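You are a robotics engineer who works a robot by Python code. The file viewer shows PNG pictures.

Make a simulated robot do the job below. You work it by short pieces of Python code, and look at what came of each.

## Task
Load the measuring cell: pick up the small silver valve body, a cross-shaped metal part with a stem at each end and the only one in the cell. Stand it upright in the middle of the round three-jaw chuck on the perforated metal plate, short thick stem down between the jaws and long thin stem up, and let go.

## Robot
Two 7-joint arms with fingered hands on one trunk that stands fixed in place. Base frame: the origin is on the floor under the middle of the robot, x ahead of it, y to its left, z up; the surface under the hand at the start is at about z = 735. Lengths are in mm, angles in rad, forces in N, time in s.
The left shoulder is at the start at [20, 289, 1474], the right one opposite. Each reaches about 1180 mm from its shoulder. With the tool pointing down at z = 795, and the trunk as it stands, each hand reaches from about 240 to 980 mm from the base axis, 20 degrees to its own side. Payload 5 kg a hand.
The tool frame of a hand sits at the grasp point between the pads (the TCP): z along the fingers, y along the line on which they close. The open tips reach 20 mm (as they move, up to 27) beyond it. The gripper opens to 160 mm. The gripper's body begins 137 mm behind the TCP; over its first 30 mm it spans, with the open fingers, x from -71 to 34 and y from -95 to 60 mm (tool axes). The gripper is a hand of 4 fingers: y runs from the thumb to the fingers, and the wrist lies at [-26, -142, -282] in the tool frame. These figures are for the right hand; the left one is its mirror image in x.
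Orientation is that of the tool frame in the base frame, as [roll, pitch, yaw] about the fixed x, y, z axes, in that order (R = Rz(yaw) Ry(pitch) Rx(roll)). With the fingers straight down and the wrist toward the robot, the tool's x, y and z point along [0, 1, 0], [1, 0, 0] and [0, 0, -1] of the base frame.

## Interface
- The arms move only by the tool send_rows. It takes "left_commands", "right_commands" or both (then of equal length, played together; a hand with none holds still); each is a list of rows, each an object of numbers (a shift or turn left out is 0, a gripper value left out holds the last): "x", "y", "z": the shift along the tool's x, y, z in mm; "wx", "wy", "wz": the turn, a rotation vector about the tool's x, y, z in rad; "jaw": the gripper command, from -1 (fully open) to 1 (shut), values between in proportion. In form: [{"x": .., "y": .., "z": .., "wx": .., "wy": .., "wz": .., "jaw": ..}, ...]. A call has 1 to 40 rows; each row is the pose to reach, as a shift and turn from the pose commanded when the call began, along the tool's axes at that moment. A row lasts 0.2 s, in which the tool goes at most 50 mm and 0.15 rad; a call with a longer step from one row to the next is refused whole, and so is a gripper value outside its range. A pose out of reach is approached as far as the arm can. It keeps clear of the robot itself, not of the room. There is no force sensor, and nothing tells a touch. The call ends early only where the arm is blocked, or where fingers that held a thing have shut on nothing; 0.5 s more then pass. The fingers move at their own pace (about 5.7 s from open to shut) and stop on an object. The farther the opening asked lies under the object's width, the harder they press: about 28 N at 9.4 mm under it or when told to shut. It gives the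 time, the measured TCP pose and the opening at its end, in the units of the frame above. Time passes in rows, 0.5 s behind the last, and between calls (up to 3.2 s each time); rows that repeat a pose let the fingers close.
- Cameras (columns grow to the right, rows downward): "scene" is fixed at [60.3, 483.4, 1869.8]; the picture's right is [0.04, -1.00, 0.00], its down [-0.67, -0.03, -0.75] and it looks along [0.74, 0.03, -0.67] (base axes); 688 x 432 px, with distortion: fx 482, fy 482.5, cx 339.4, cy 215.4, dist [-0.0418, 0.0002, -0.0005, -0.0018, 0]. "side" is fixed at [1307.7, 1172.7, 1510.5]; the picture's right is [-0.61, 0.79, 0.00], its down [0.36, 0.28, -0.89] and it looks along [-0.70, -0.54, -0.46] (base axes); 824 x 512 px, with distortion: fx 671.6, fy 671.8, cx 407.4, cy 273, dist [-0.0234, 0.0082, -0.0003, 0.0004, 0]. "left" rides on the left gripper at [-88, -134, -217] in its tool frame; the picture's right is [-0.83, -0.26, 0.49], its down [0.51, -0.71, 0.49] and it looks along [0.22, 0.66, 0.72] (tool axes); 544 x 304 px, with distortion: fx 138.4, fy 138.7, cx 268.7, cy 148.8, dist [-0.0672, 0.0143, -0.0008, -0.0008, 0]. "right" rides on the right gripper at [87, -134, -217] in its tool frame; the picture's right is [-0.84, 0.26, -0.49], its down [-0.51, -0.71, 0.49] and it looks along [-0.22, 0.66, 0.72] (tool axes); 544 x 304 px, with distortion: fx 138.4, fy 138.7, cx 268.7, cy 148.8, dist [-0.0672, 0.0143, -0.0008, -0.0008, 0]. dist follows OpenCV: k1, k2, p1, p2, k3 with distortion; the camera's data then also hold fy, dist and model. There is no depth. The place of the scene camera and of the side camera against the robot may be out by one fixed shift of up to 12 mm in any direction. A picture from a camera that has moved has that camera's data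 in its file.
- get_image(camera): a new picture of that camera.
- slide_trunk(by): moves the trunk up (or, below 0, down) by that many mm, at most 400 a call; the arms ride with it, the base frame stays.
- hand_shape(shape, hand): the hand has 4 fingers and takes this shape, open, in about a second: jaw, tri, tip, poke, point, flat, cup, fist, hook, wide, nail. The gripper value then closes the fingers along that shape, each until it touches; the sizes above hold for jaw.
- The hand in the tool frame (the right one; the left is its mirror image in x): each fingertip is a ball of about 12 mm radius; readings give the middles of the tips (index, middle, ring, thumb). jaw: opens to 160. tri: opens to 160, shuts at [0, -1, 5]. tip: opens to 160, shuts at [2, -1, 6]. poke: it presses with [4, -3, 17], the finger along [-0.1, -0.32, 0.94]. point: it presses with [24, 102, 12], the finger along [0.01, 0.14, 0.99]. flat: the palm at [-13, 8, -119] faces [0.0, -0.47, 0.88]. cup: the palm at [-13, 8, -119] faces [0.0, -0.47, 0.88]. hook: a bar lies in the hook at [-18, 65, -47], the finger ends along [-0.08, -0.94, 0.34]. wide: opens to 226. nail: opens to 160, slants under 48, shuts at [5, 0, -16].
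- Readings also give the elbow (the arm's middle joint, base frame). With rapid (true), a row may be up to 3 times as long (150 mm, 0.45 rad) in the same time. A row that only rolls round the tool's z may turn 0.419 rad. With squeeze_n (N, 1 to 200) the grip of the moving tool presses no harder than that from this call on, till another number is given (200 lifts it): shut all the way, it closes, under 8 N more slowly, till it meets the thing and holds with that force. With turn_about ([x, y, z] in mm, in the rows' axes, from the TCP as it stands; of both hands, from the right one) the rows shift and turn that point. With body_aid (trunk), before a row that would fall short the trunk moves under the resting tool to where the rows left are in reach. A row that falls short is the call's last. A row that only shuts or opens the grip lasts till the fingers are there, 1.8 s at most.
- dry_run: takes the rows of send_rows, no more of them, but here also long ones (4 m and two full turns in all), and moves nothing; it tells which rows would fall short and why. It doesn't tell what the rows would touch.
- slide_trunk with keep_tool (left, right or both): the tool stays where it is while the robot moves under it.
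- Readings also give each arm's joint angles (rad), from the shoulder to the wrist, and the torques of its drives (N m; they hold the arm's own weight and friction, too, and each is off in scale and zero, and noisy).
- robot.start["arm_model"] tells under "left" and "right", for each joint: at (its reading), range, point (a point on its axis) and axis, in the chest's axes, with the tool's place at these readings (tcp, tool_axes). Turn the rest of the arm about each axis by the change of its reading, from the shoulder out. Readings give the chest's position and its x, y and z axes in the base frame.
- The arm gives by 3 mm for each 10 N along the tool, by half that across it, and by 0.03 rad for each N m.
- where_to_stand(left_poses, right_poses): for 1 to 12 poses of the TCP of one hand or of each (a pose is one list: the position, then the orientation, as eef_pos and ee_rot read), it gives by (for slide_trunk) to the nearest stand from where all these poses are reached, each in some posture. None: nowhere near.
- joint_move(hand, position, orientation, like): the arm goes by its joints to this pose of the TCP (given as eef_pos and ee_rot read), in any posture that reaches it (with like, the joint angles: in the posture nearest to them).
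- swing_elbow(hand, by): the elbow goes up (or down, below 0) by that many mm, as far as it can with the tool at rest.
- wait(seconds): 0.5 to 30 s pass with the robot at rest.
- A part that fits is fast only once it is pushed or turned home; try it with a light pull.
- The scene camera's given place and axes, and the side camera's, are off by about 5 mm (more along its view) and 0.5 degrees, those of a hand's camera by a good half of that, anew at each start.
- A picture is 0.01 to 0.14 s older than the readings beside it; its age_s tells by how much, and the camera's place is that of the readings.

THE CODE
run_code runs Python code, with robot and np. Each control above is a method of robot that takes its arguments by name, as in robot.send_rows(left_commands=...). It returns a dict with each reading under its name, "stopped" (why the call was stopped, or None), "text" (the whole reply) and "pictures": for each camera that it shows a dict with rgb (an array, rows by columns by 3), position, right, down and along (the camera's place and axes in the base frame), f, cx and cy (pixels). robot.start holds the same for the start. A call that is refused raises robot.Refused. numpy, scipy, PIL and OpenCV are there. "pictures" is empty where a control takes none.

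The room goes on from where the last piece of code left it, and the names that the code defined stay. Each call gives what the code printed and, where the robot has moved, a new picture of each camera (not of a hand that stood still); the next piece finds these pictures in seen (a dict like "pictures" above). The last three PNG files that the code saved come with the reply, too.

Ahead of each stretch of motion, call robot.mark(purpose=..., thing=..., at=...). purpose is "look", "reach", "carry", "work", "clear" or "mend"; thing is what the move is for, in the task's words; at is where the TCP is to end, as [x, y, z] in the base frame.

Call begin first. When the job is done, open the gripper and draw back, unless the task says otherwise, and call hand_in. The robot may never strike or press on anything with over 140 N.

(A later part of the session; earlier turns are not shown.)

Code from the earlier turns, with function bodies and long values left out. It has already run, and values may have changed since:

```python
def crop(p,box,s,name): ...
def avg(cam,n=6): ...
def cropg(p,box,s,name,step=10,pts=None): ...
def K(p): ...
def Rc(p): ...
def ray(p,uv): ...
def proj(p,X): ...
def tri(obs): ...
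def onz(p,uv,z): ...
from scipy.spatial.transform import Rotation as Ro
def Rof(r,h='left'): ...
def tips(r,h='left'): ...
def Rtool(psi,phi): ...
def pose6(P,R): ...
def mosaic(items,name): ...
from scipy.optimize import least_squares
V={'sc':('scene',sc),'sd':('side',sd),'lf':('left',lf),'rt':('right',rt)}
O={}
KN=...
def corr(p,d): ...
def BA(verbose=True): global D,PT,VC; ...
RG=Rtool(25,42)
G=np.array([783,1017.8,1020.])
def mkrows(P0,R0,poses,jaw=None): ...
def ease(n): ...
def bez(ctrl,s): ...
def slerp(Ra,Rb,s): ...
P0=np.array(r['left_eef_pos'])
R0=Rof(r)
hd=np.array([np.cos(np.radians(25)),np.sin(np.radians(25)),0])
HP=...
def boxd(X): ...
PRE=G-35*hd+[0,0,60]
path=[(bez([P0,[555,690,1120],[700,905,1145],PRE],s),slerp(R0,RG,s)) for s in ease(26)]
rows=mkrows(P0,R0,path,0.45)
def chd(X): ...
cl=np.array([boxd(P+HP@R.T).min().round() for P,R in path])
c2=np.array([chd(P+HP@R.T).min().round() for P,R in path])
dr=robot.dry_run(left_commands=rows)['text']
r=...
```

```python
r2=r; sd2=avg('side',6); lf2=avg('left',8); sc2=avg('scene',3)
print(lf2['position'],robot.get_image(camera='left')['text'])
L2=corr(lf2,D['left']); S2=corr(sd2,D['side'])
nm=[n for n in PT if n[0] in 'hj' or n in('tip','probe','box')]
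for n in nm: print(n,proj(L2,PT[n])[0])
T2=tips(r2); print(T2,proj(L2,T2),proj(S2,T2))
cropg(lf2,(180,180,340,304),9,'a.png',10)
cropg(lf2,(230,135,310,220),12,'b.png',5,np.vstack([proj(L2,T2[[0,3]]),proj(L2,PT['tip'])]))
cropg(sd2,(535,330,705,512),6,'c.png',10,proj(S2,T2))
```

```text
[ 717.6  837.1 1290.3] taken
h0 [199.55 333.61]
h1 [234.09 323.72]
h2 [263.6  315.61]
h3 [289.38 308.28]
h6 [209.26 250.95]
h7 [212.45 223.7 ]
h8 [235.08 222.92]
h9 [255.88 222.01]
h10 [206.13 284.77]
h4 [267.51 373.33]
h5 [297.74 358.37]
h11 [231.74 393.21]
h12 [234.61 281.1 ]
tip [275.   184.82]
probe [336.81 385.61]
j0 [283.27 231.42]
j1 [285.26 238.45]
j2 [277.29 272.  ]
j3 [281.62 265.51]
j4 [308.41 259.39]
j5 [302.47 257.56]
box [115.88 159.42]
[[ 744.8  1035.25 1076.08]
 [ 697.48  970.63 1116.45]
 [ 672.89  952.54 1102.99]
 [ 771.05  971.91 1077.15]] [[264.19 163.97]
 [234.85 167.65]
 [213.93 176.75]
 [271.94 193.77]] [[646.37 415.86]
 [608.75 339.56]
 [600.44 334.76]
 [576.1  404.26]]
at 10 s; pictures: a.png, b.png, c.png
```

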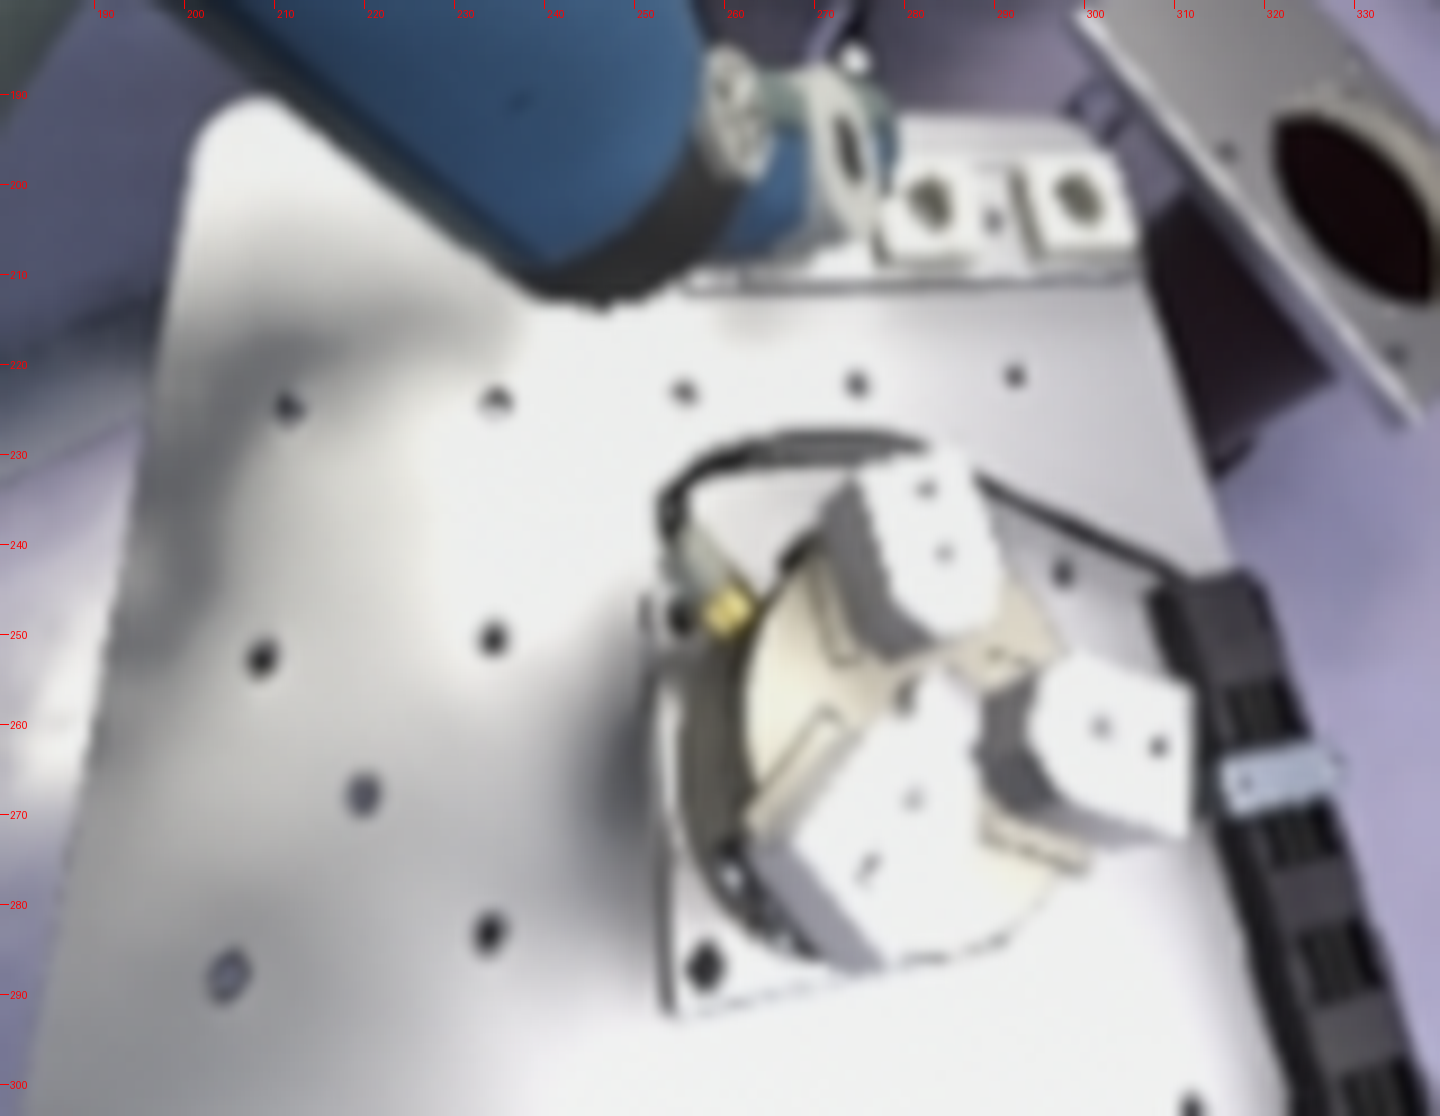

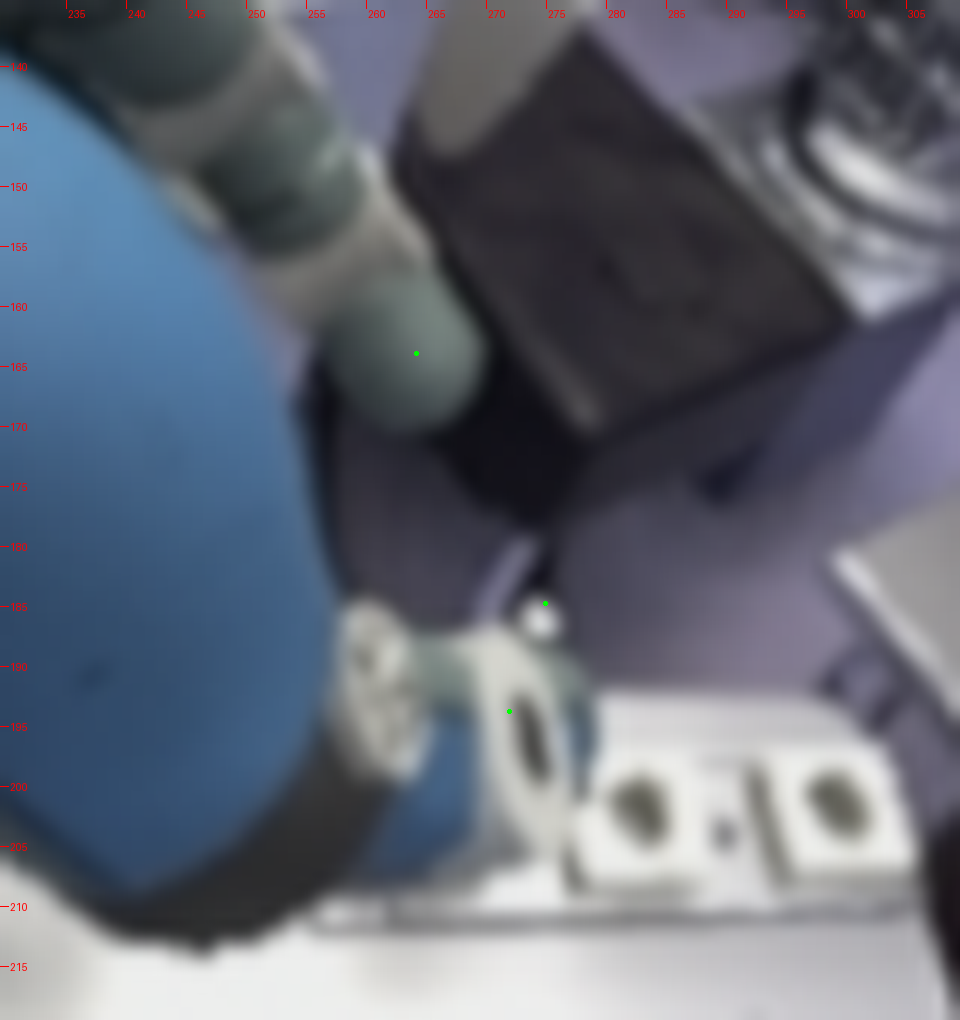

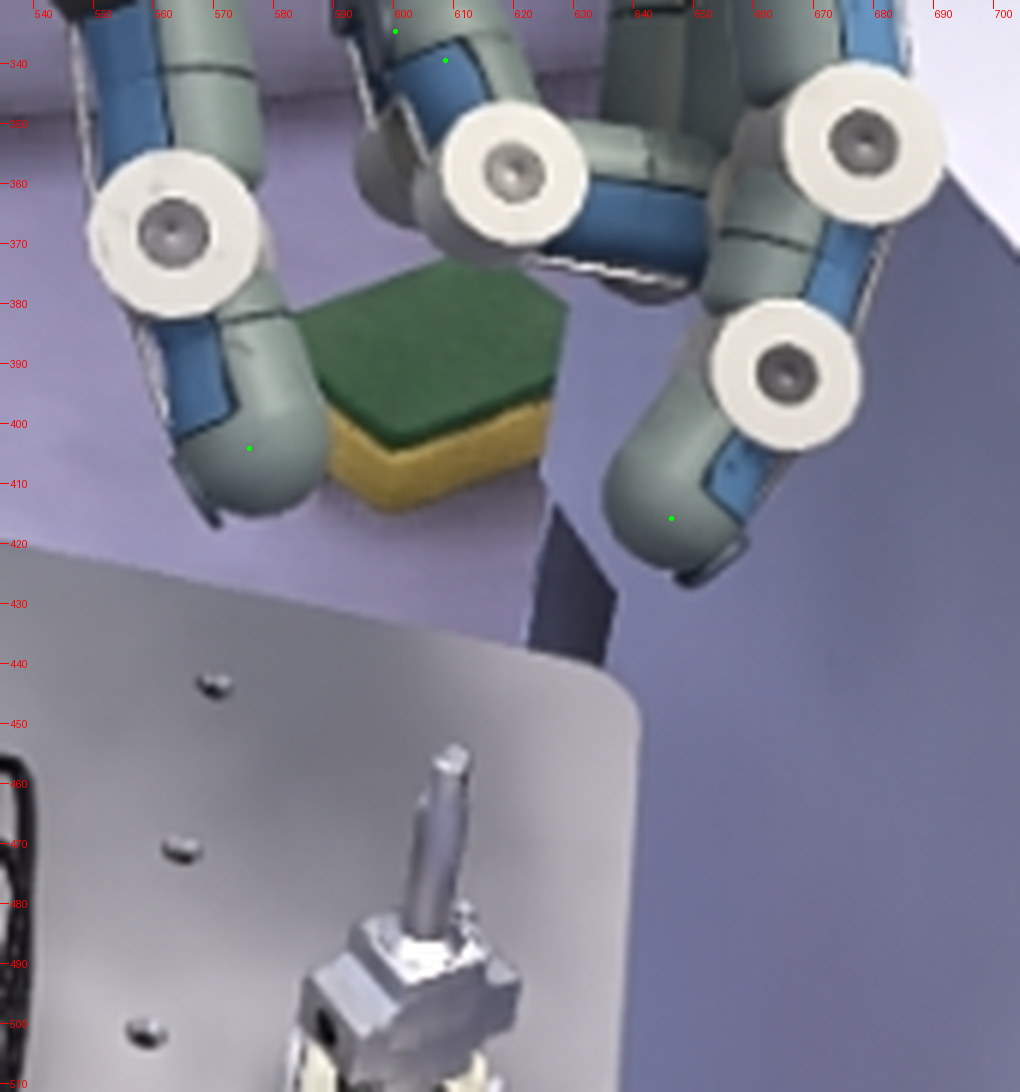

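```python
V['l2']=('left',lf2)
for n,uv in {'h6':(208.6,252.7),'h7':(211.5,224.7),'h8':(234.6,224),'h9':(255.5,223),'h10':(204.9,287.9),'h12':(233.9,283.1),'tip':(274.5,186.2),'j0':(282.4,233.7),'j1':(284.4,240.9),'j2':(276,275.7),'j3':(280.9,268.2),'j4':(308.3,262.4),'j5':(301.9,260.2)}.items(): O[n]['l2']=uv
O['h13']={'sc':(170.1,309.1),'l2':(234.3,250.6)}
O['h14']={'sc':(182,315.7),'l2':(219.9,267.7)}
O['h15']={'sc':(148.2,282.4),'l2':(274.7,222.1)}
O['h16']={'sc':(148.4,267.9),'l2':(292.3,221.2)}
O['n1']={'sc':(127.4,273.1),'l2':(282.8,202)}
O['n2']={'sc':(128.7,258),'l2':(299.4,201.5)}
KN+=[(T2[0],'sd',(646.5,413),1),(T2[3],'sd',(577.2,403.3),1),(T2[0],'l2',(264.2,164.7),.6)]
BA()
print(PT['n1'],PT['n2'],2*PT['n1']-PT['n2'])
for i in range(6): print(PT['j%d'%i])
print(np.linalg.norm(PT['h0']-PT['h3'])/3,np.linalg.norm(PT['h7']-PT['h16'])/4,np.linalg.norm(PT['h0']-PT['h7'])/3)
for z in range(1045,960,-5): print(z,proj(VC['sd'],[*PT['tip'][:2],z]),proj(VC['sc'],[*PT['tip'][:2],z]))
```

```text
scene [4.97 5.52 9.77] [-0.05  0.03  0.01]
side [-2.93  0.13  3.97] [ 0.08  0.05 -0.4 ]
left [2.24 0.81 3.22] [ 0.3  -0.17  0.09]
right [ 3.37 -0.03 -1.94] [ 0.14  0.08 -0.  ]
res box sc [-1.31 -0.06]
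res box sd [-0.78  0.13]
[('sd', array([ 0.5, -2. ])), ('sc', array([2.2, 0.4])), ('sc', array([0.8, 0.7])), ('sc', array([-0.6,  0.8])), ('sc', array([-0.5,  0.7])), ('sd', array([0.1, 0.4])), ('sd', array([-0.7, -1.1])), ('sd', array([ 0.1, -0.6])), ('sd', array([0.6, 1.4])), ('sd', array([-0.3, -0.4])), ('l2', array([-0.4, -0.2]))]
tip [ 783.33 1017.33 1040.71] [0.98 0.73 0.99] chuck [ 822.97  896.26 1044.74] plate [728.76 789.66 941.17]
[ 832.27 1033.43  962.82] [ 878.15 1045.89  968.21] [ 786.39 1020.97  957.44]
[ 808.69  925.91 1044.95]
[ 813.36  915.91 1044.48]
[ 804.44  868.69 1044.52]
[ 810.78  878.14 1044.73]
[ 855.68  894.15 1044.9 ]
[ 844.84  894.74 1044.85]
49.785442477676376 49.91311313565214 51.930381864282076
1045 [[610.46 452.3 ]] [[116.14 265.57]]
1040 [[609.78 456.14]] [[116.81 267.04]]
1035 [[609.11 459.95]] [[117.48 268.51]]
1030 [[608.44 463.74]] [[118.15 269.97]]
1025 [[607.77 467.49]] [[118.81 271.42]]
1020 [[607.11 471.23]] [[119.47 272.86]]
1015 [[606.46 474.93]] [[120.12 274.29]]
1010 [[605.81 478.61]] [[120.77 275.71]]
1005 [[605.16 482.27]] [[121.42 277.13]]
1000 [[604.52 485.9 ]] [[122.06 278.53]]
995 [[603.88 489.5 ]] [[122.7  279.93]]
990 [[603.24 493.09]] [[123.34 281.32]]
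985 [[602.61 496.64]] [[123.97 282.7 ]]
980 [[601.98 500.17]] [[124.6  284.08]]
975 [[601.36 503.68]] [[125.23 285.44]]
970 [[600.74 507.16]] [[125.85 286.8 ]]
965 [[600.13 510.62]] [[126.47 288.15]]
at 10 s; pictures: none, as the robot has not moved
```

```python
pin=np.array([-1.2,-1,5.6])
Gp=np.array([*PT['tip'][:2],1019.])
G=Gp-RG@pin; print(G)
robot.mark(purpose='reach',thing='small silver valve body',at=G.tolist())
P0=np.array(r2['left_eef_pos']);R0=Rof(r2)
path=[(bez([P0,G+[0,0,28]-6*hd,G],s),slerp(R0,RG,s)) for s in ease(9)]
rows=mkrows(P0,R0,path,0.7)
dr=robot.dry_run(left_commands=rows)['text'];print(dr)
if dr.startswith('every'):
    r=r3=robot.send_rows(left_commands=rows,squeeze_n=10); print(r['text'])
    sd3=avg('side',5); lf3=avg('left',6)
    L3=corr(lf3,D['left']); S3=corr(sd3,D['side']); T3=tips(r3); print(T3[[0,3]],T3[[0,3]].mean(0))
    cropg(sd3,(550,410,690,512),8,'a.png',10,proj(S3,np.vstack([T3,Gp])))
    cropg(lf3,(230,140,320,260),9,'b.png',5,proj(L3,np.vstack([T3[[0,3]],Gp,PT['tip']]+[PT['j%d'%i] for i in range(6)])))
```

```text
[ 778.41 1016.14 1021.86]
every row is in reach
left fingertips at the last pose, as now bent (base frame): [[767.0, 1047.0, 1021.0], [721.0, 981.0, 1062.0], [695.0, 964.0, 1049.0], [794.0, 982.0, 1022.0]]
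time_s: 12.8
left_eef_pos: [776.6, 1013.5, 1024.0]
left_ee_rot: [3.139, 0.84, -2.707]
left_opening: 24.6
left_shape: tip
left_fingertips: [[-2.1, 24.8, 6.4], [14.9, -6.7, -74.3], [45.5, -11.2, -86.1], [-0.2, -26.4, 4.4]]
left_joint angles: [1.852, 0.325, -0.887, 1.038, 0.003, -0.147, 2.021]
left_joint torques: [42.88, -10.55, -16.18, -16.6, -0.7, 2.25, -0.21]
left_elbow: [423.3, 458.5, 1369.2]
right_eef_pos: [596.6, 64.5, 1041.4]
right_ee_rot: [-3.139, 0.001, 1.573]
right_opening: 159.5
right_shape: jaw
right_fingertips: [[11.2, 91.1, 4.9], [-18.5, 92.1, 7.0], [-47.6, 93.6, -0.1], [-0.1, -93.0, 2.9]]
right_joint angles: [2.313, 0.086, 0.956, 1.965, 1.408, 0.976, -1.241]
right_joint torques: [41.3, 9.26, 15.84, -12.79, -3.7, 0.6, 0.33]
right_elbow: [363.3, -300.5, 1558.7]
left joints allow a turn about the tool's z of: [2.269, -0.698]
trunk travel left (down, up): [-275.0, 415.0]
chest position: [8.8, 5.5, 1272.5]
chest axes: [[1.0, 0.0, -0.0078], [0.0, 1.0, -0.0042], [0.0078, 0.0042, 1.0]]
[[ 771.7  1038.59 1021.33]
 [ 790.85  991.02 1021.17]] [ 781.28 1014.8  1021.25]
at 13 s; pictures: scene, left, side, a.png, b.png
```

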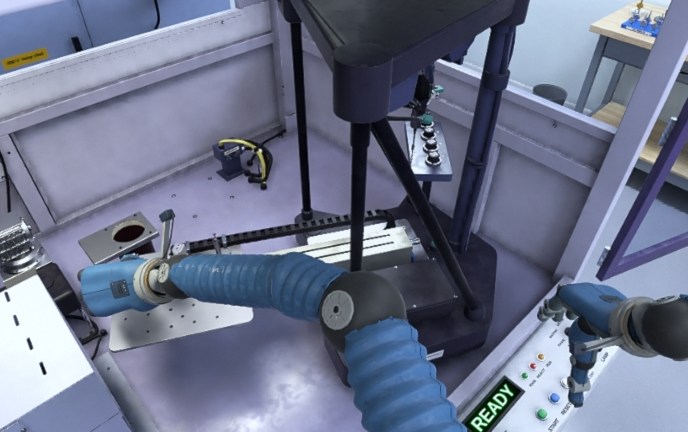

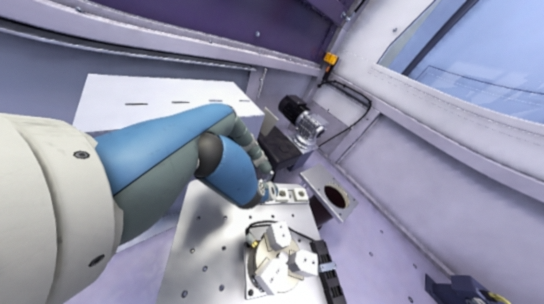

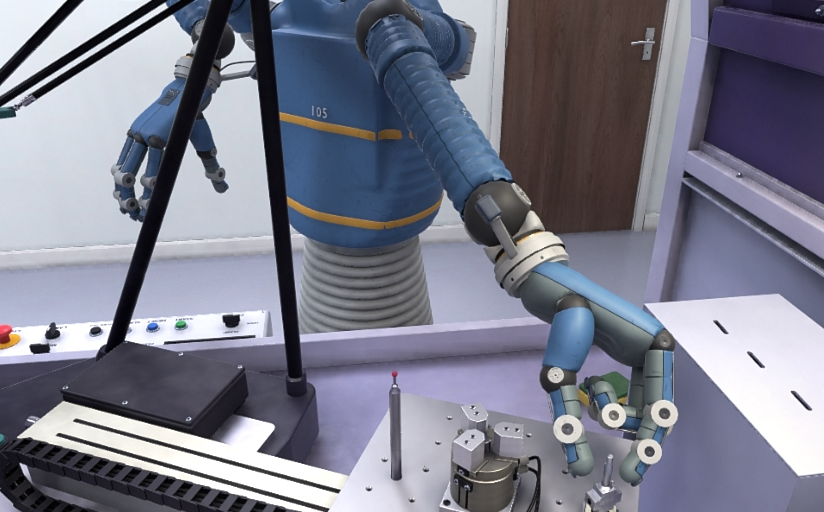

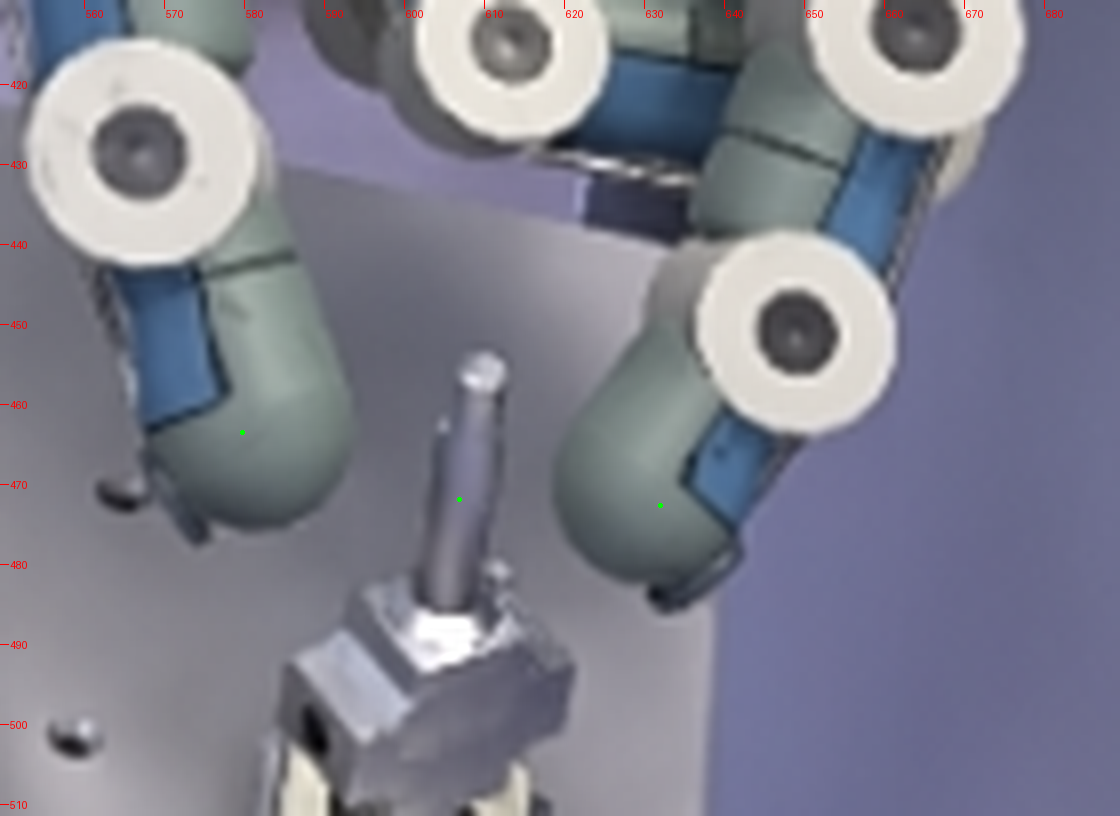

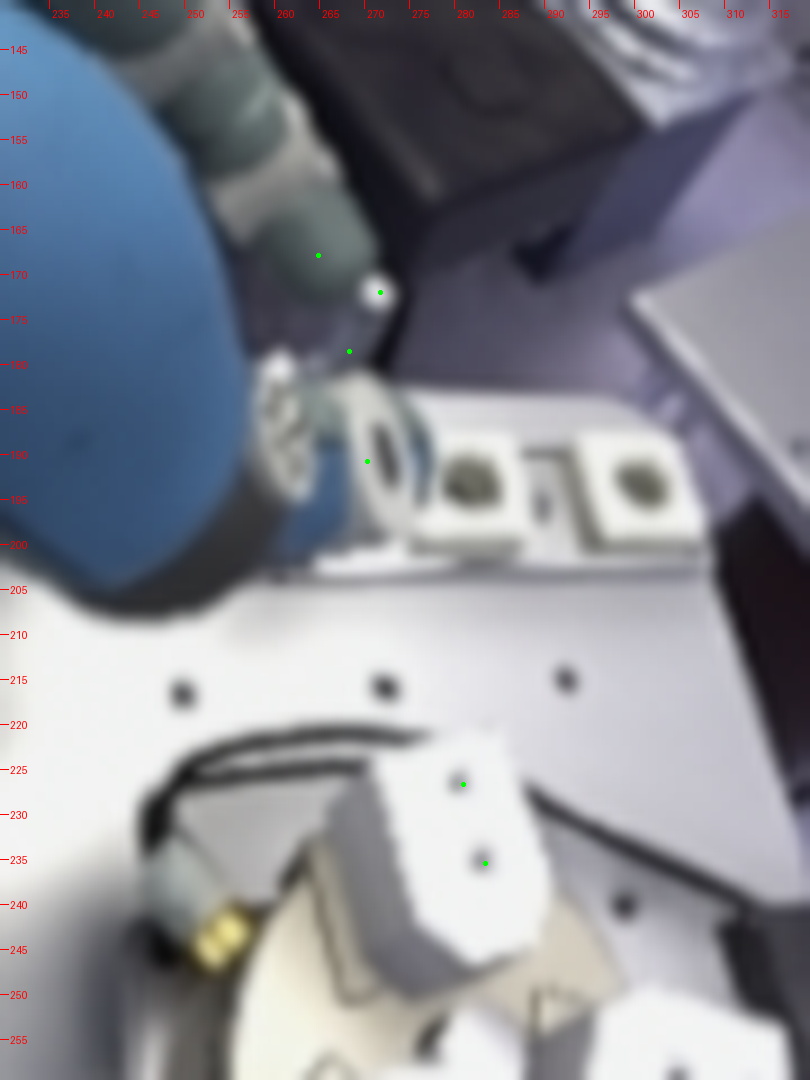

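```python
V['l3']=('left',lf3)
for n,uv in {'tip':(271.5,171.9),'j0':(280.5,226.4),'j1':(283,235.1),'h9':(249.9,216.6),'h15':(272.4,215.9),'h16':(292.5,215),'n1':(282,193),'n2':(301,193.2)}.items(): O[n]['l3']=uv
KN+=[(T3[[0,3]].mean(0),'sd',(606,466.8),.7),(T3[0],'l3',(265.6,167.6),.6)]
BA()
Gp=np.array([*PT['tip'][:2],1019.])
P0=np.array(r3['left_eef_pos']);R0=Rof(r3)
dl=Gp-T3[[0,3]].mean(0); print(dl)
if np.linalg.norm(dl)<6:
    r=r4=robot.send_rows(left_commands=mkrows(P0,R0,[(P0+dl*s,R0) for s in ease(3)],0.78)); print(r['text'][:420])
    sd4=avg('side',5); lf4=avg('left',6)
    L4=corr(lf4,D['left']); S4=corr(sd4,D['side']); T4=tips(r4); print(T4[[0,3]],T4[[0,3]].mean(0))
    cropg(sd4,(550,410,690,512),8,'a.png',10,proj(S4,np.vstack([T4,Gp])))
    cropg(lf4,(230,140,320,260),9,'b.png',5,proj(L4,np.vstack([T4[[0,3]],Gp,PT['tip']]+[PT['j%d'%i] for i in range(6)])))
```

```text
scene [5.01 5.47 9.86] [-0.02  0.02  0.04]
side [-3.04  0.96  3.72] [ 0.06  0.04 -0.41]
left [2.02 1.32 3.21] [ 0.29 -0.17  0.11]
right [ 3.38  0.14 -1.73] [0.15 0.07 0.02]
res box sc [-1.42 -0.07]
res box sd [-0.79  0.13]
[('sd', array([ 0.5, -2.2])), ('sc', array([2.1, 0.2])), ('sc', array([0.7, 0.6])), ('sc', array([-0.7,  0.7])), ('sc', array([-0.6,  0.7])), ('sd', array([0.1, 0.3])), ('sd', array([-0.7, -1.3])), ('sd', array([ 0.1, -0.7])), ('sd', array([0.6, 0.8])), ('sd', array([-0.3, -1. ])), ('l2', array([-0.2, -0.3])), ('sd', array([-0.3,  0.7])), ('l3', array([-0.6,  0. ]))]
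tip [ 783.1  1017.34 1039.78] [0.76 0.57 0.8 ] chuck [ 822.84  896.16 1043.89] plate [728.58 789.48 940.34]
[ 1.82  2.54 -2.25]
time_s: 14.3
left_eef_pos: [779.5, 1015.0, 1021.0]
left_ee_rot: [3.139, 0.84, -2.707]
left_opening: 17.5
left_shape: tip
left_fingertips: [[-3.2, 21.2, 5.7], [14.9, -6.7, -74.3], [45.5, -11.2, -86.1], [-0.1, -23.1, 4.9]]
left_joint angles: [1.845, 0.332, -0.885, 1.023, 0.005, -0.152, 2.021]
left_joint torques: [43.21, -10.81, -15.16, -15.89, -0.64, 2.35, -0.29]
left_elbow: [424.6, 460.2, 1364.4]
right_eef_pos: [596.7
[[ 776.32 1036.91 1019.62]
 [ 792.63  995.64 1017.76]] [ 784.47 1016.28 1018.69]
at 14 s; pictures: scene, left, side, a.png, b.png
```

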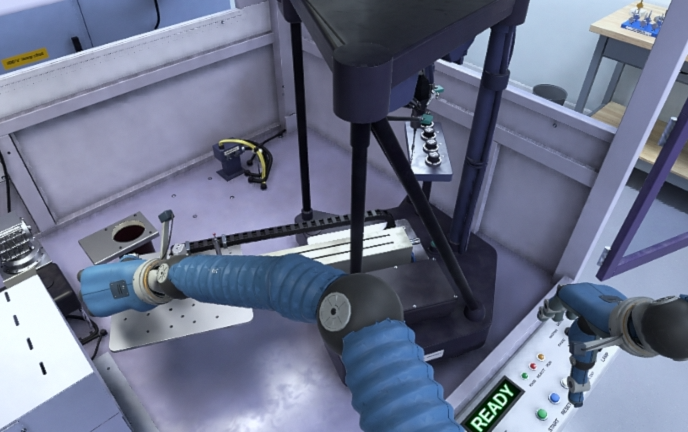

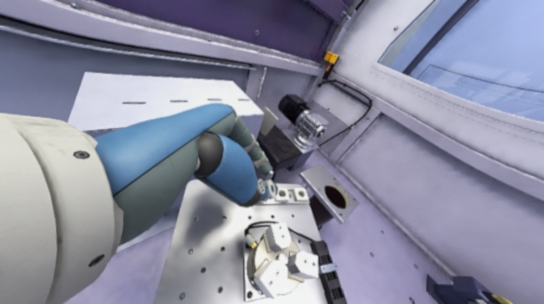

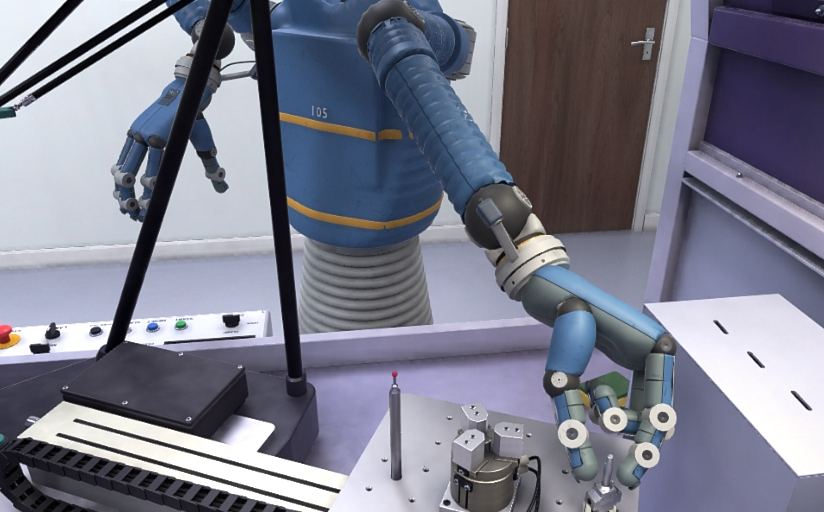

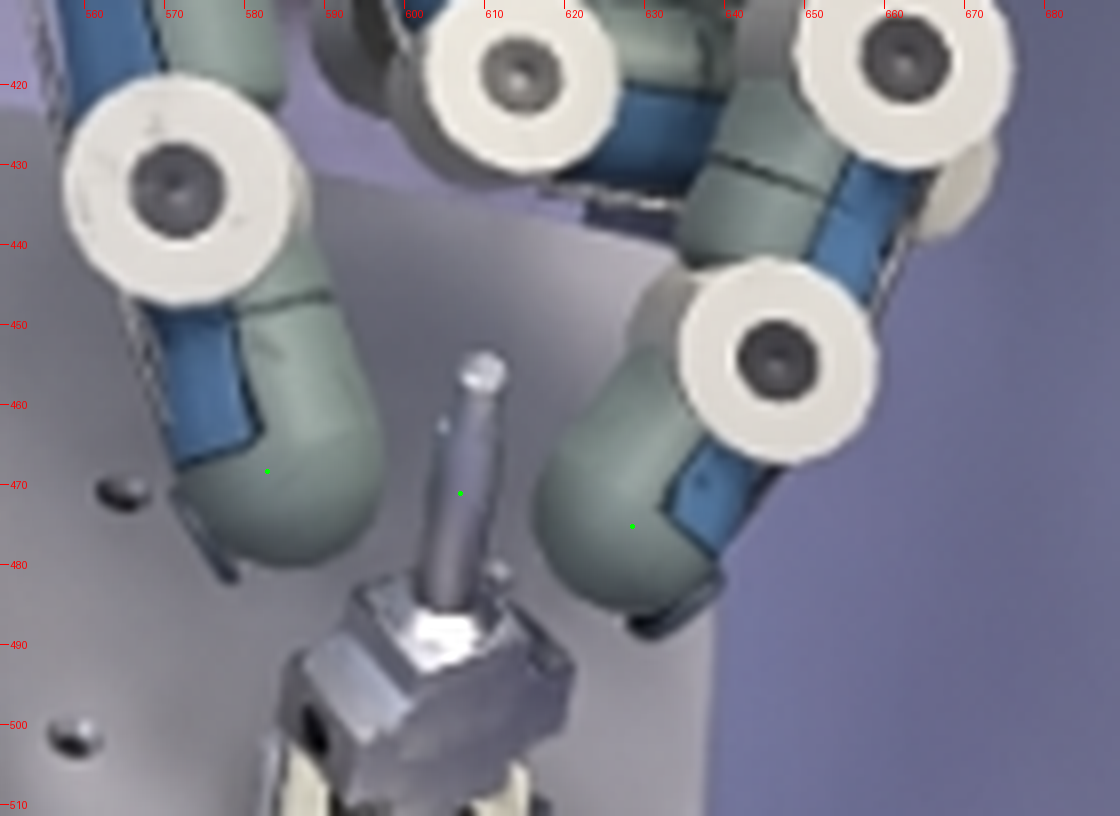

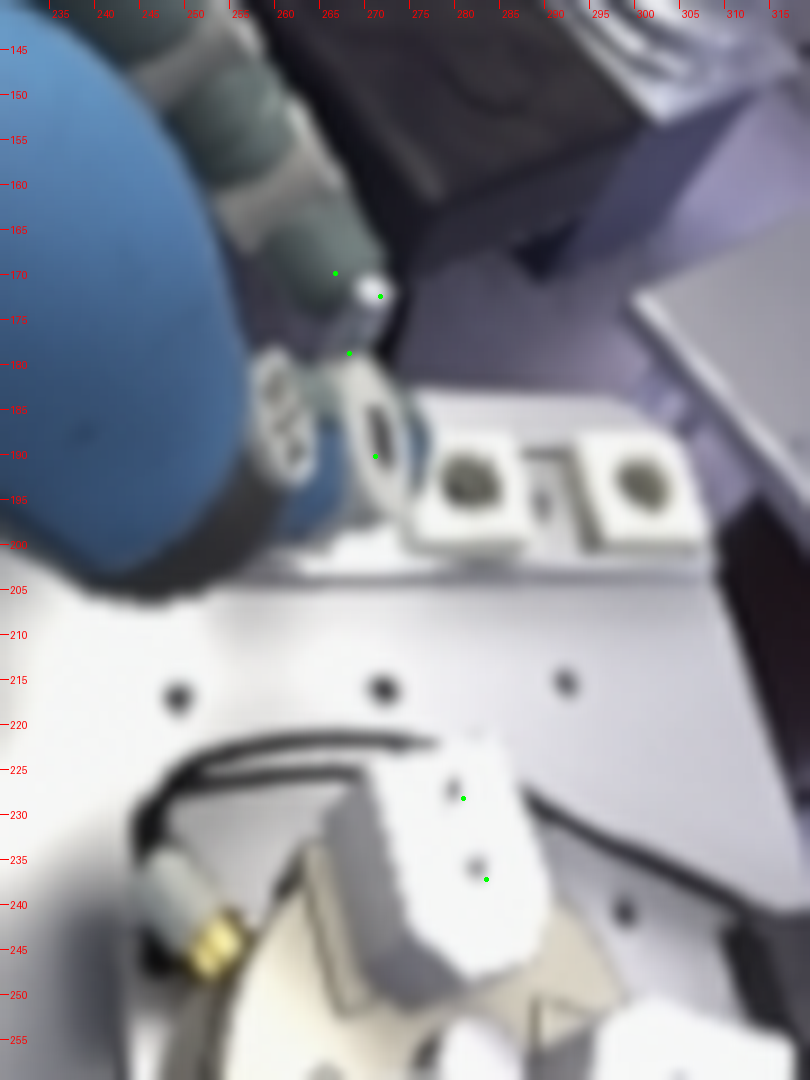

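```python
from scipy.ndimage import map_coordinates, gaussian_filter
def blob(p,uv,dark=True,w=3):
    g=p['rgb'].astype(float).mean(2); u,v=np.round(uv).astype(int)
    yy,xx=np.mgrid[v-w:v+w+1,u-w:u+w+1]; a=g[v-w:v+w+1,u-w:u+w+1]
    f=lambda q:(q[0]+q[5]*(xx-u)+q[6]*(yy-v)+q[1]*np.exp(-((xx-q[2])**2+(yy-q[3])**2)/(2*q[4]**2))-a).ravel()
    s=least_squares(f,[np.median(a),-40 if dark else 80,uv[0],uv[1],1.2,0,0]); return tuple(s.x[2:4])
V['l4']=('left',lf4)
for v,p in [('l3',lf3),('l4',lf4)]:
    pc=corr(p,D['left'])
    for n in ['j0','j1','j3','j4','j5','h6','h7','h8','h9','h13','h14','h15','h16','h12']:
        uv=proj(pc,PT[n])[0]
        if uv[1]<298:
            b=blob(p,uv,w=3 if n[0]=='j' else 4)
            if np.linalg.norm(b-uv)<3: O[n][v]=b
            print(v,n,np.array(b)-uv)
O['tip']['l4']=blob(lf4,(271,171.8),False);print(O['tip']['l4'])
BA()
def circ(p,Xs,rad):
    o=[]
    for X,rr in zip(Xs,rad):
        d=X-p['position'];d/=np.linalg.norm(d);a=np.cross(d,[0,0,1]);a/=np.linalg.norm(a);b=np.cross(d,a)
        o+= [X+rr*(np.cos(t)*a+np.sin(t)*b) for t in np.linspace(0,6.283,25)]
    return proj(p,np.array(o))
Xi=tri([(VC['sd'],(628,473.8)),(VC['l4'],(266.4,168.9))]);Xt=tri([(VC['sd'],(585.1,467.8)),(VC['l4'],(271,188.8))]);print(Xi,Xt,(Xi[0]+Xt[0])/2,((Xi[0]+Xt[0])/2-PT['tip'])@hd)
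im=(255*(lf4['rgb']/255.)**.7).astype(np.uint8)
cropg(im,(248,152,288,202),22,'a.png',5,circ(VC['l4'],[Xi[0],Xt[0]],[11.8,12.5]))
cropg(sd4,(550,410,690,512),8,'b.png',10,circ(VC['sd'],[Xi[0],Xt[0]],[11.8,12.5]))
```

```text
l3 j0 [-0.28 -0.07]
l3 j1 [-0.18 -0.17]
l3 j3 [-0.88  0.26]
l3 j4 [-0.45  0.16]
l3 j5 [-0.69 -0.13]
l3 h6 [-0.18 -0.86]
l3 h7 [ 0.69 -0.75]
l3 h8 [-0.22 -0.58]
l3 h9 [-0.02 -0.07]
l3 h13 [-0.05 -0.29]
l3 h14 [ 0.23 -1.25]
l3 h15 [-0.01 -0.09]
l3 h16 [-0.2   0.02]
l3 h12 [-0.19 -0.22]
l4 j0 [-1.12 -0.9 ]
l4 j1 [-1.05 -1.24]
l4 j3 [-1.4  -0.78]
l4 j4 [-1.24 -0.87]
l4 j5 [-1.43 -1.15]
l4 h6 [-0.51 -2.19]
l4 h7 [340.59   4.01]
l4 h8 [-0.49 -1.6 ]
l4 h9 [-0.55 -0.69]
l4 h13 [-0.53 -1.28]
l4 h14 [-0.96 -1.08]
l4 h15 [-0.41 -0.8 ]
l4 h16 [-0.74 -0.5 ]
l4 h12 [-0.84 -1.18]
(np.float64(271.1704394434743), np.float64(171.88014352964268))
scene [ 5.39  5.68 10.  ] [-0.03  0.04  0.02]
side [-3.66  0.77  3.33] [ 0.06  0.   -0.41]
left [2.76 1.64 2.91] [ 0.3  -0.09  0.17]
right [ 3.1   0.08 -1.64] [0.16 0.07 0.01]
res box sc [-1.56 -0.  ]
res box sd [-0.81  0.12]
[('sd', array([ 0.5, -2. ])), ('sc', array([2. , 0.1])), ('sc', array([0.7, 0.5])), ('sc', array([-0.7,  0.6])), ('sc', array([-0.6,  0.6])), ('sd', array([0. , 0.3])), ('sd', array([-0.7, -1.2])), ('sd', array([ 0.1, -0.6])), ('sd', array([0.5, 0.8])), ('sd', array([-0.3, -0.9])), ('l2', array([-0.3, -0.3])), ('sd', array([-0.3,  0.7])), ('l3', array([-0.5, -0. ]))]
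tip [ 783.09 1017.32 1039.72] [0.73 0.56 0.78] chuck [ 822.84  896.06 1043.88] plate [728.6  789.49 940.37]
(array([ 776.14, 1036.26, 1021.12]), [0.1, 0.1]) (array([ 792.47,  997.12, 1019.01]), [0.7, 0.7]) [ 784.3  1016.69 1020.06] 0.8335807859211635
at 14 s; pictures: a.png, b.png
```

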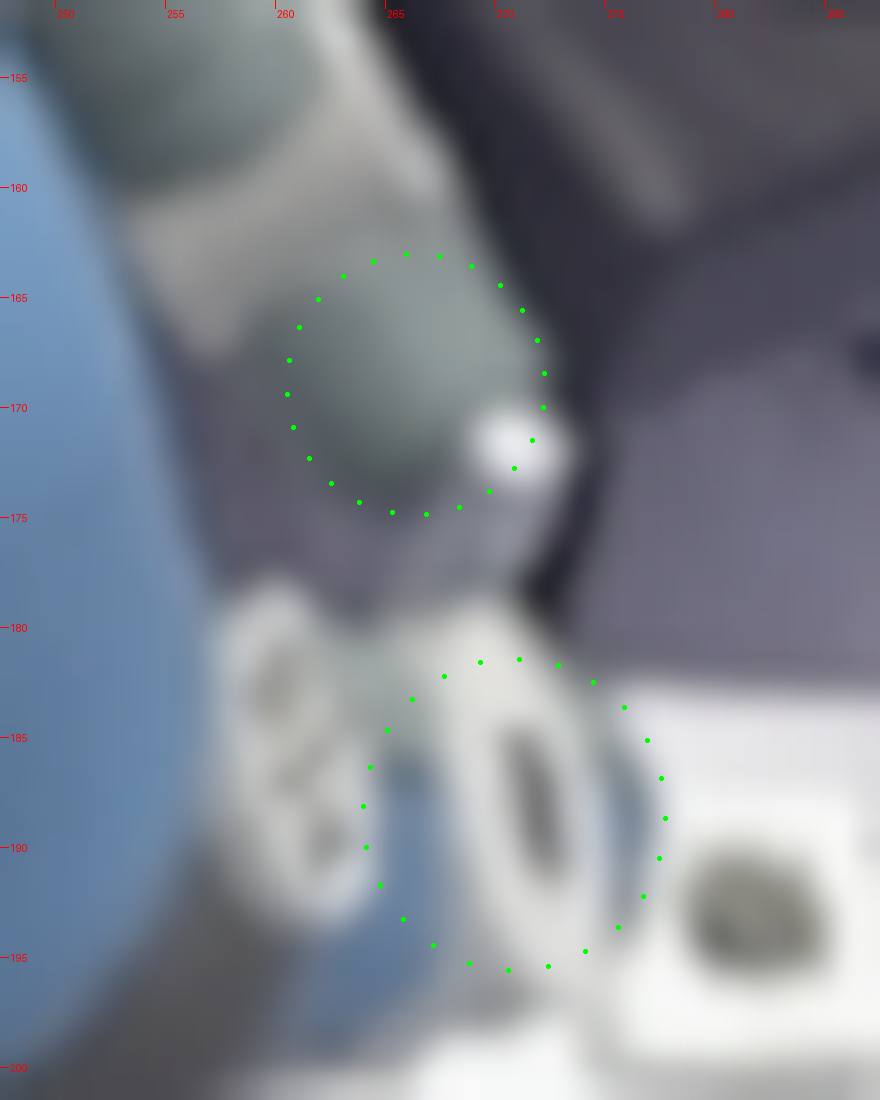

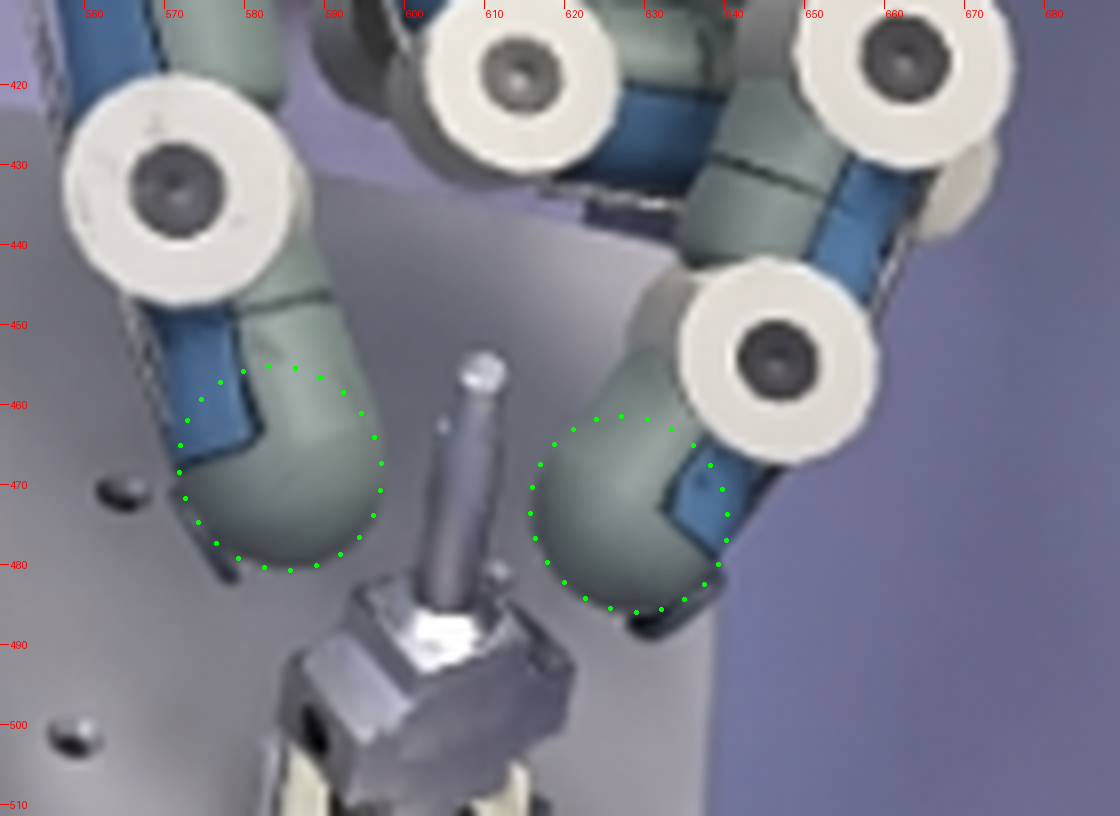

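```python
r=r5=robot.send_rows(left_commands=[{'jaw':1}]*2,squeeze_n=10); print(r['stopped'],r['text'][:420])
sd5=avg('side',5); lf5=avg('left',6); T5=tips(r5); print(T5[[0,3]],T5[[0,3]].mean(0))
mosaic([(sd4,(565,435,655,512),8,10),(sd5,(565,435,655,512),8,10)],'a.png')
mosaic([(lf4,(248,152,288,202),14,5),(lf5,(248,152,288,202),14,5)],'b.png')
print(blob(lf5,(271,171.8),False),blob(sd5,(609.9,455.6),False),blob(sd4,(609.9,455.6),False))
```

```text
None time_s: 15.9
left_eef_pos: [779.4, 1015.2, 1021.0]
left_ee_rot: [-3.141, 0.84, -2.705]
left_opening: 2.4
left_shape: tip
left_fingertips: [[-4.0, 14.4, 7.1], [15.0, -5.2, -86.7], [45.0, -8.9, -99.5], [0.4, -13.7, 4.1]]
left_joint angles: [1.845, 0.333, -0.883, 1.021, 0.005, -0.152, 2.021]
left_joint torques: [43.58, -10.51, -16.58, -16.35, -0.61, 2.38, -0.19]
left_elbow: [424.1, 462.2, 1362.9]
right_eef_pos: [596.7, 
[[ 780.53 1031.61 1019.23]
 [ 787.71 1003.96 1017.97]] [ 784.12 1017.79 1018.6 ]
(np.float64(271.21909112404137), np.float64(170.98244606574272)) (np.float64(610.0597773859112), np.float64(456.5125180212439)) (np.float64(609.8953117290869), np.float64(456.76080467114565))
at 16 s; pictures: scene, left, side, a.png, b.png
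```

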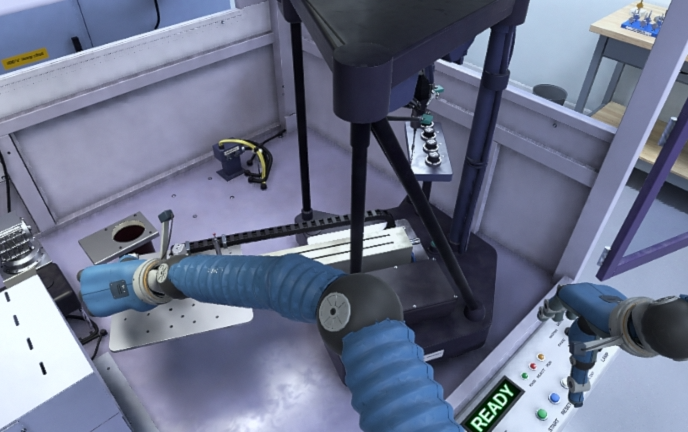

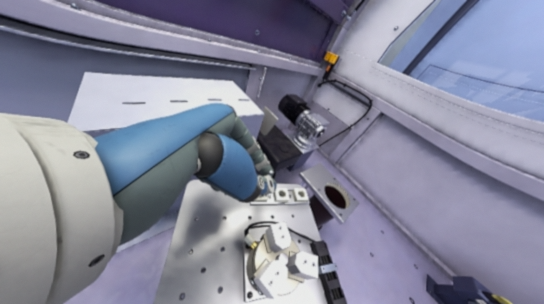

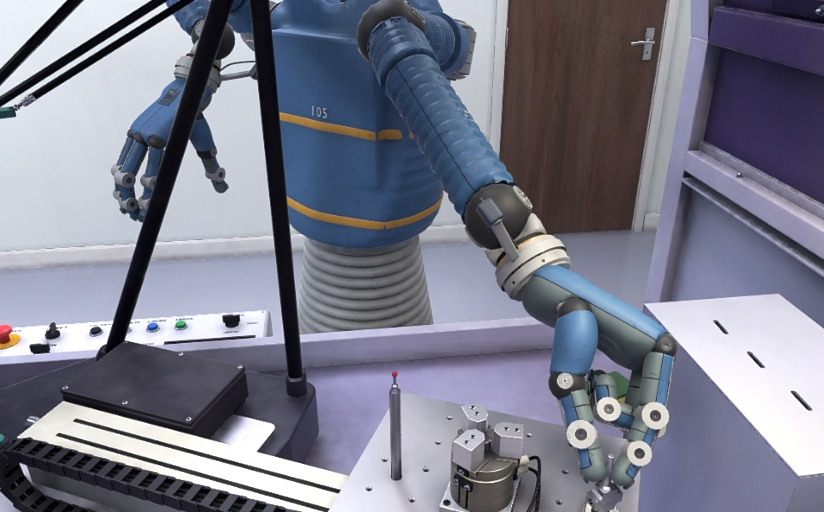

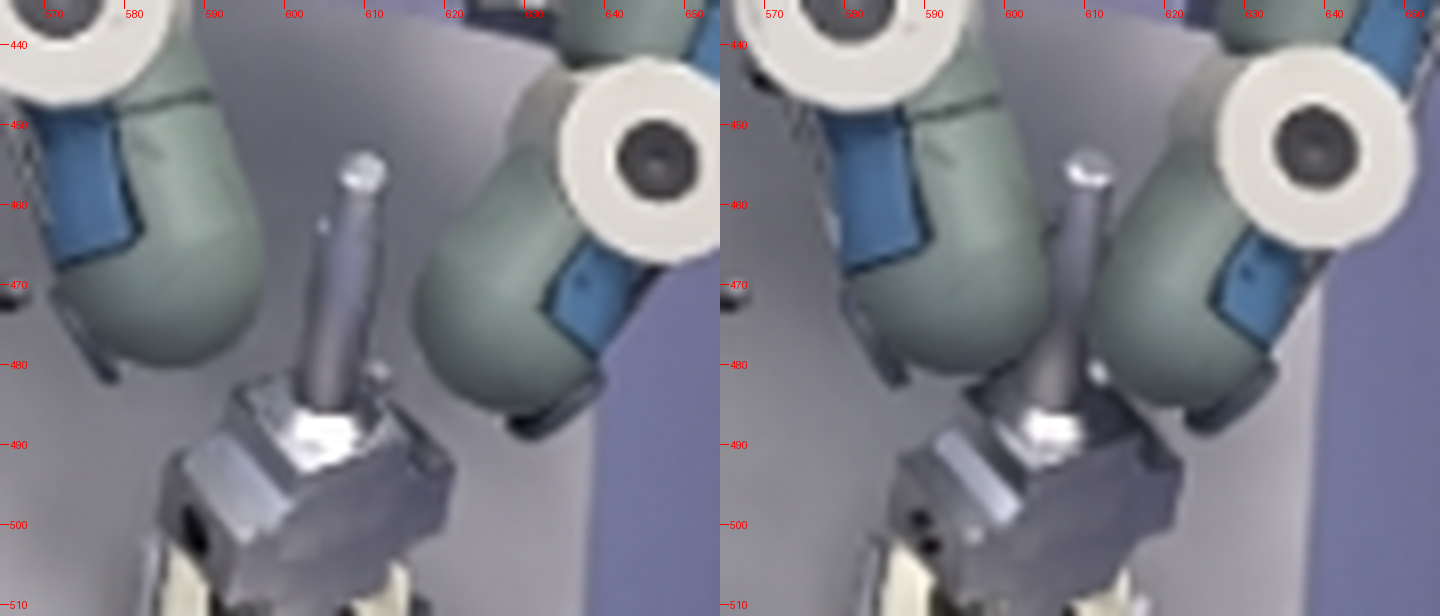

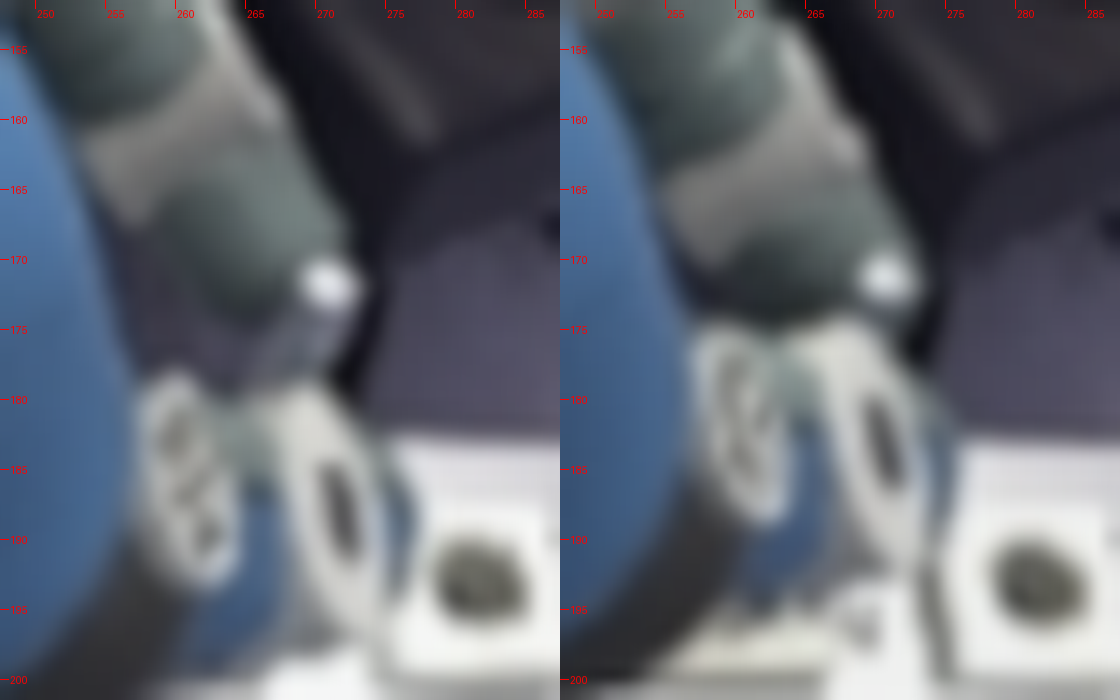

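```python
CH=np.mean([PT['j%d'%i] for i in range(6)],0)
robot.mark(purpose='carry',thing='small silver valve body',at=[819,893,1095])
P0=np.array(r5['left_eef_pos']);R0=Rof(r5)
r=r6=robot.send_rows(left_commands=mkrows(P0,R0,[(P0+np.array([0,0,55])*s,R0) for s in ease(9)])); print(r['stopped'],r['text'][:420])
sd6=avg('side',6); lf6=avg('left',6); sc6=avg('scene',3); T6=tips(r6); print(T6[[0,3]],T6[[0,3]].mean(0))
cropg(sd6,(565,395,665,512),9,'a.png',5)
mosaic([(lf5,(238,152,288,212),14,5),(lf6,(238,152,288,212),14,5)],'b.png')
print(blob(lf6,(271,171),False))
```

```text
None time_s: 18.5
left_eef_pos: [780.5, 1015.2, 1076.5]
left_ee_rot: [3.138, 0.838, -2.705]
left_opening: 2.3
left_shape: tip
left_fingertips: [[-4.0, 14.4, 7.1], [14.4, -4.1, -92.2], [44.1, -6.1, -103.9], [0.4, -13.7, 4.1]]
left_joint angles: [1.957, 0.34, -0.859, 1.04, -0.138, -0.195, 2.059]
left_joint torques: [42.2, -15.06, -14.08, -18.42, -0.82, 2.41, -0.3]
left_elbow: [409.9, 462.6, 1408.4]
right_eef_pos: [596.8, 64
[[ 781.57 1031.62 1074.76]
 [ 788.84 1003.99 1073.43]] [ 785.21 1017.8  1074.09]
(np.float64(271.07473359457106), np.float64(171.76096176634908))
at 18 s; pictures: scene, left, side, a.png, b.png
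```

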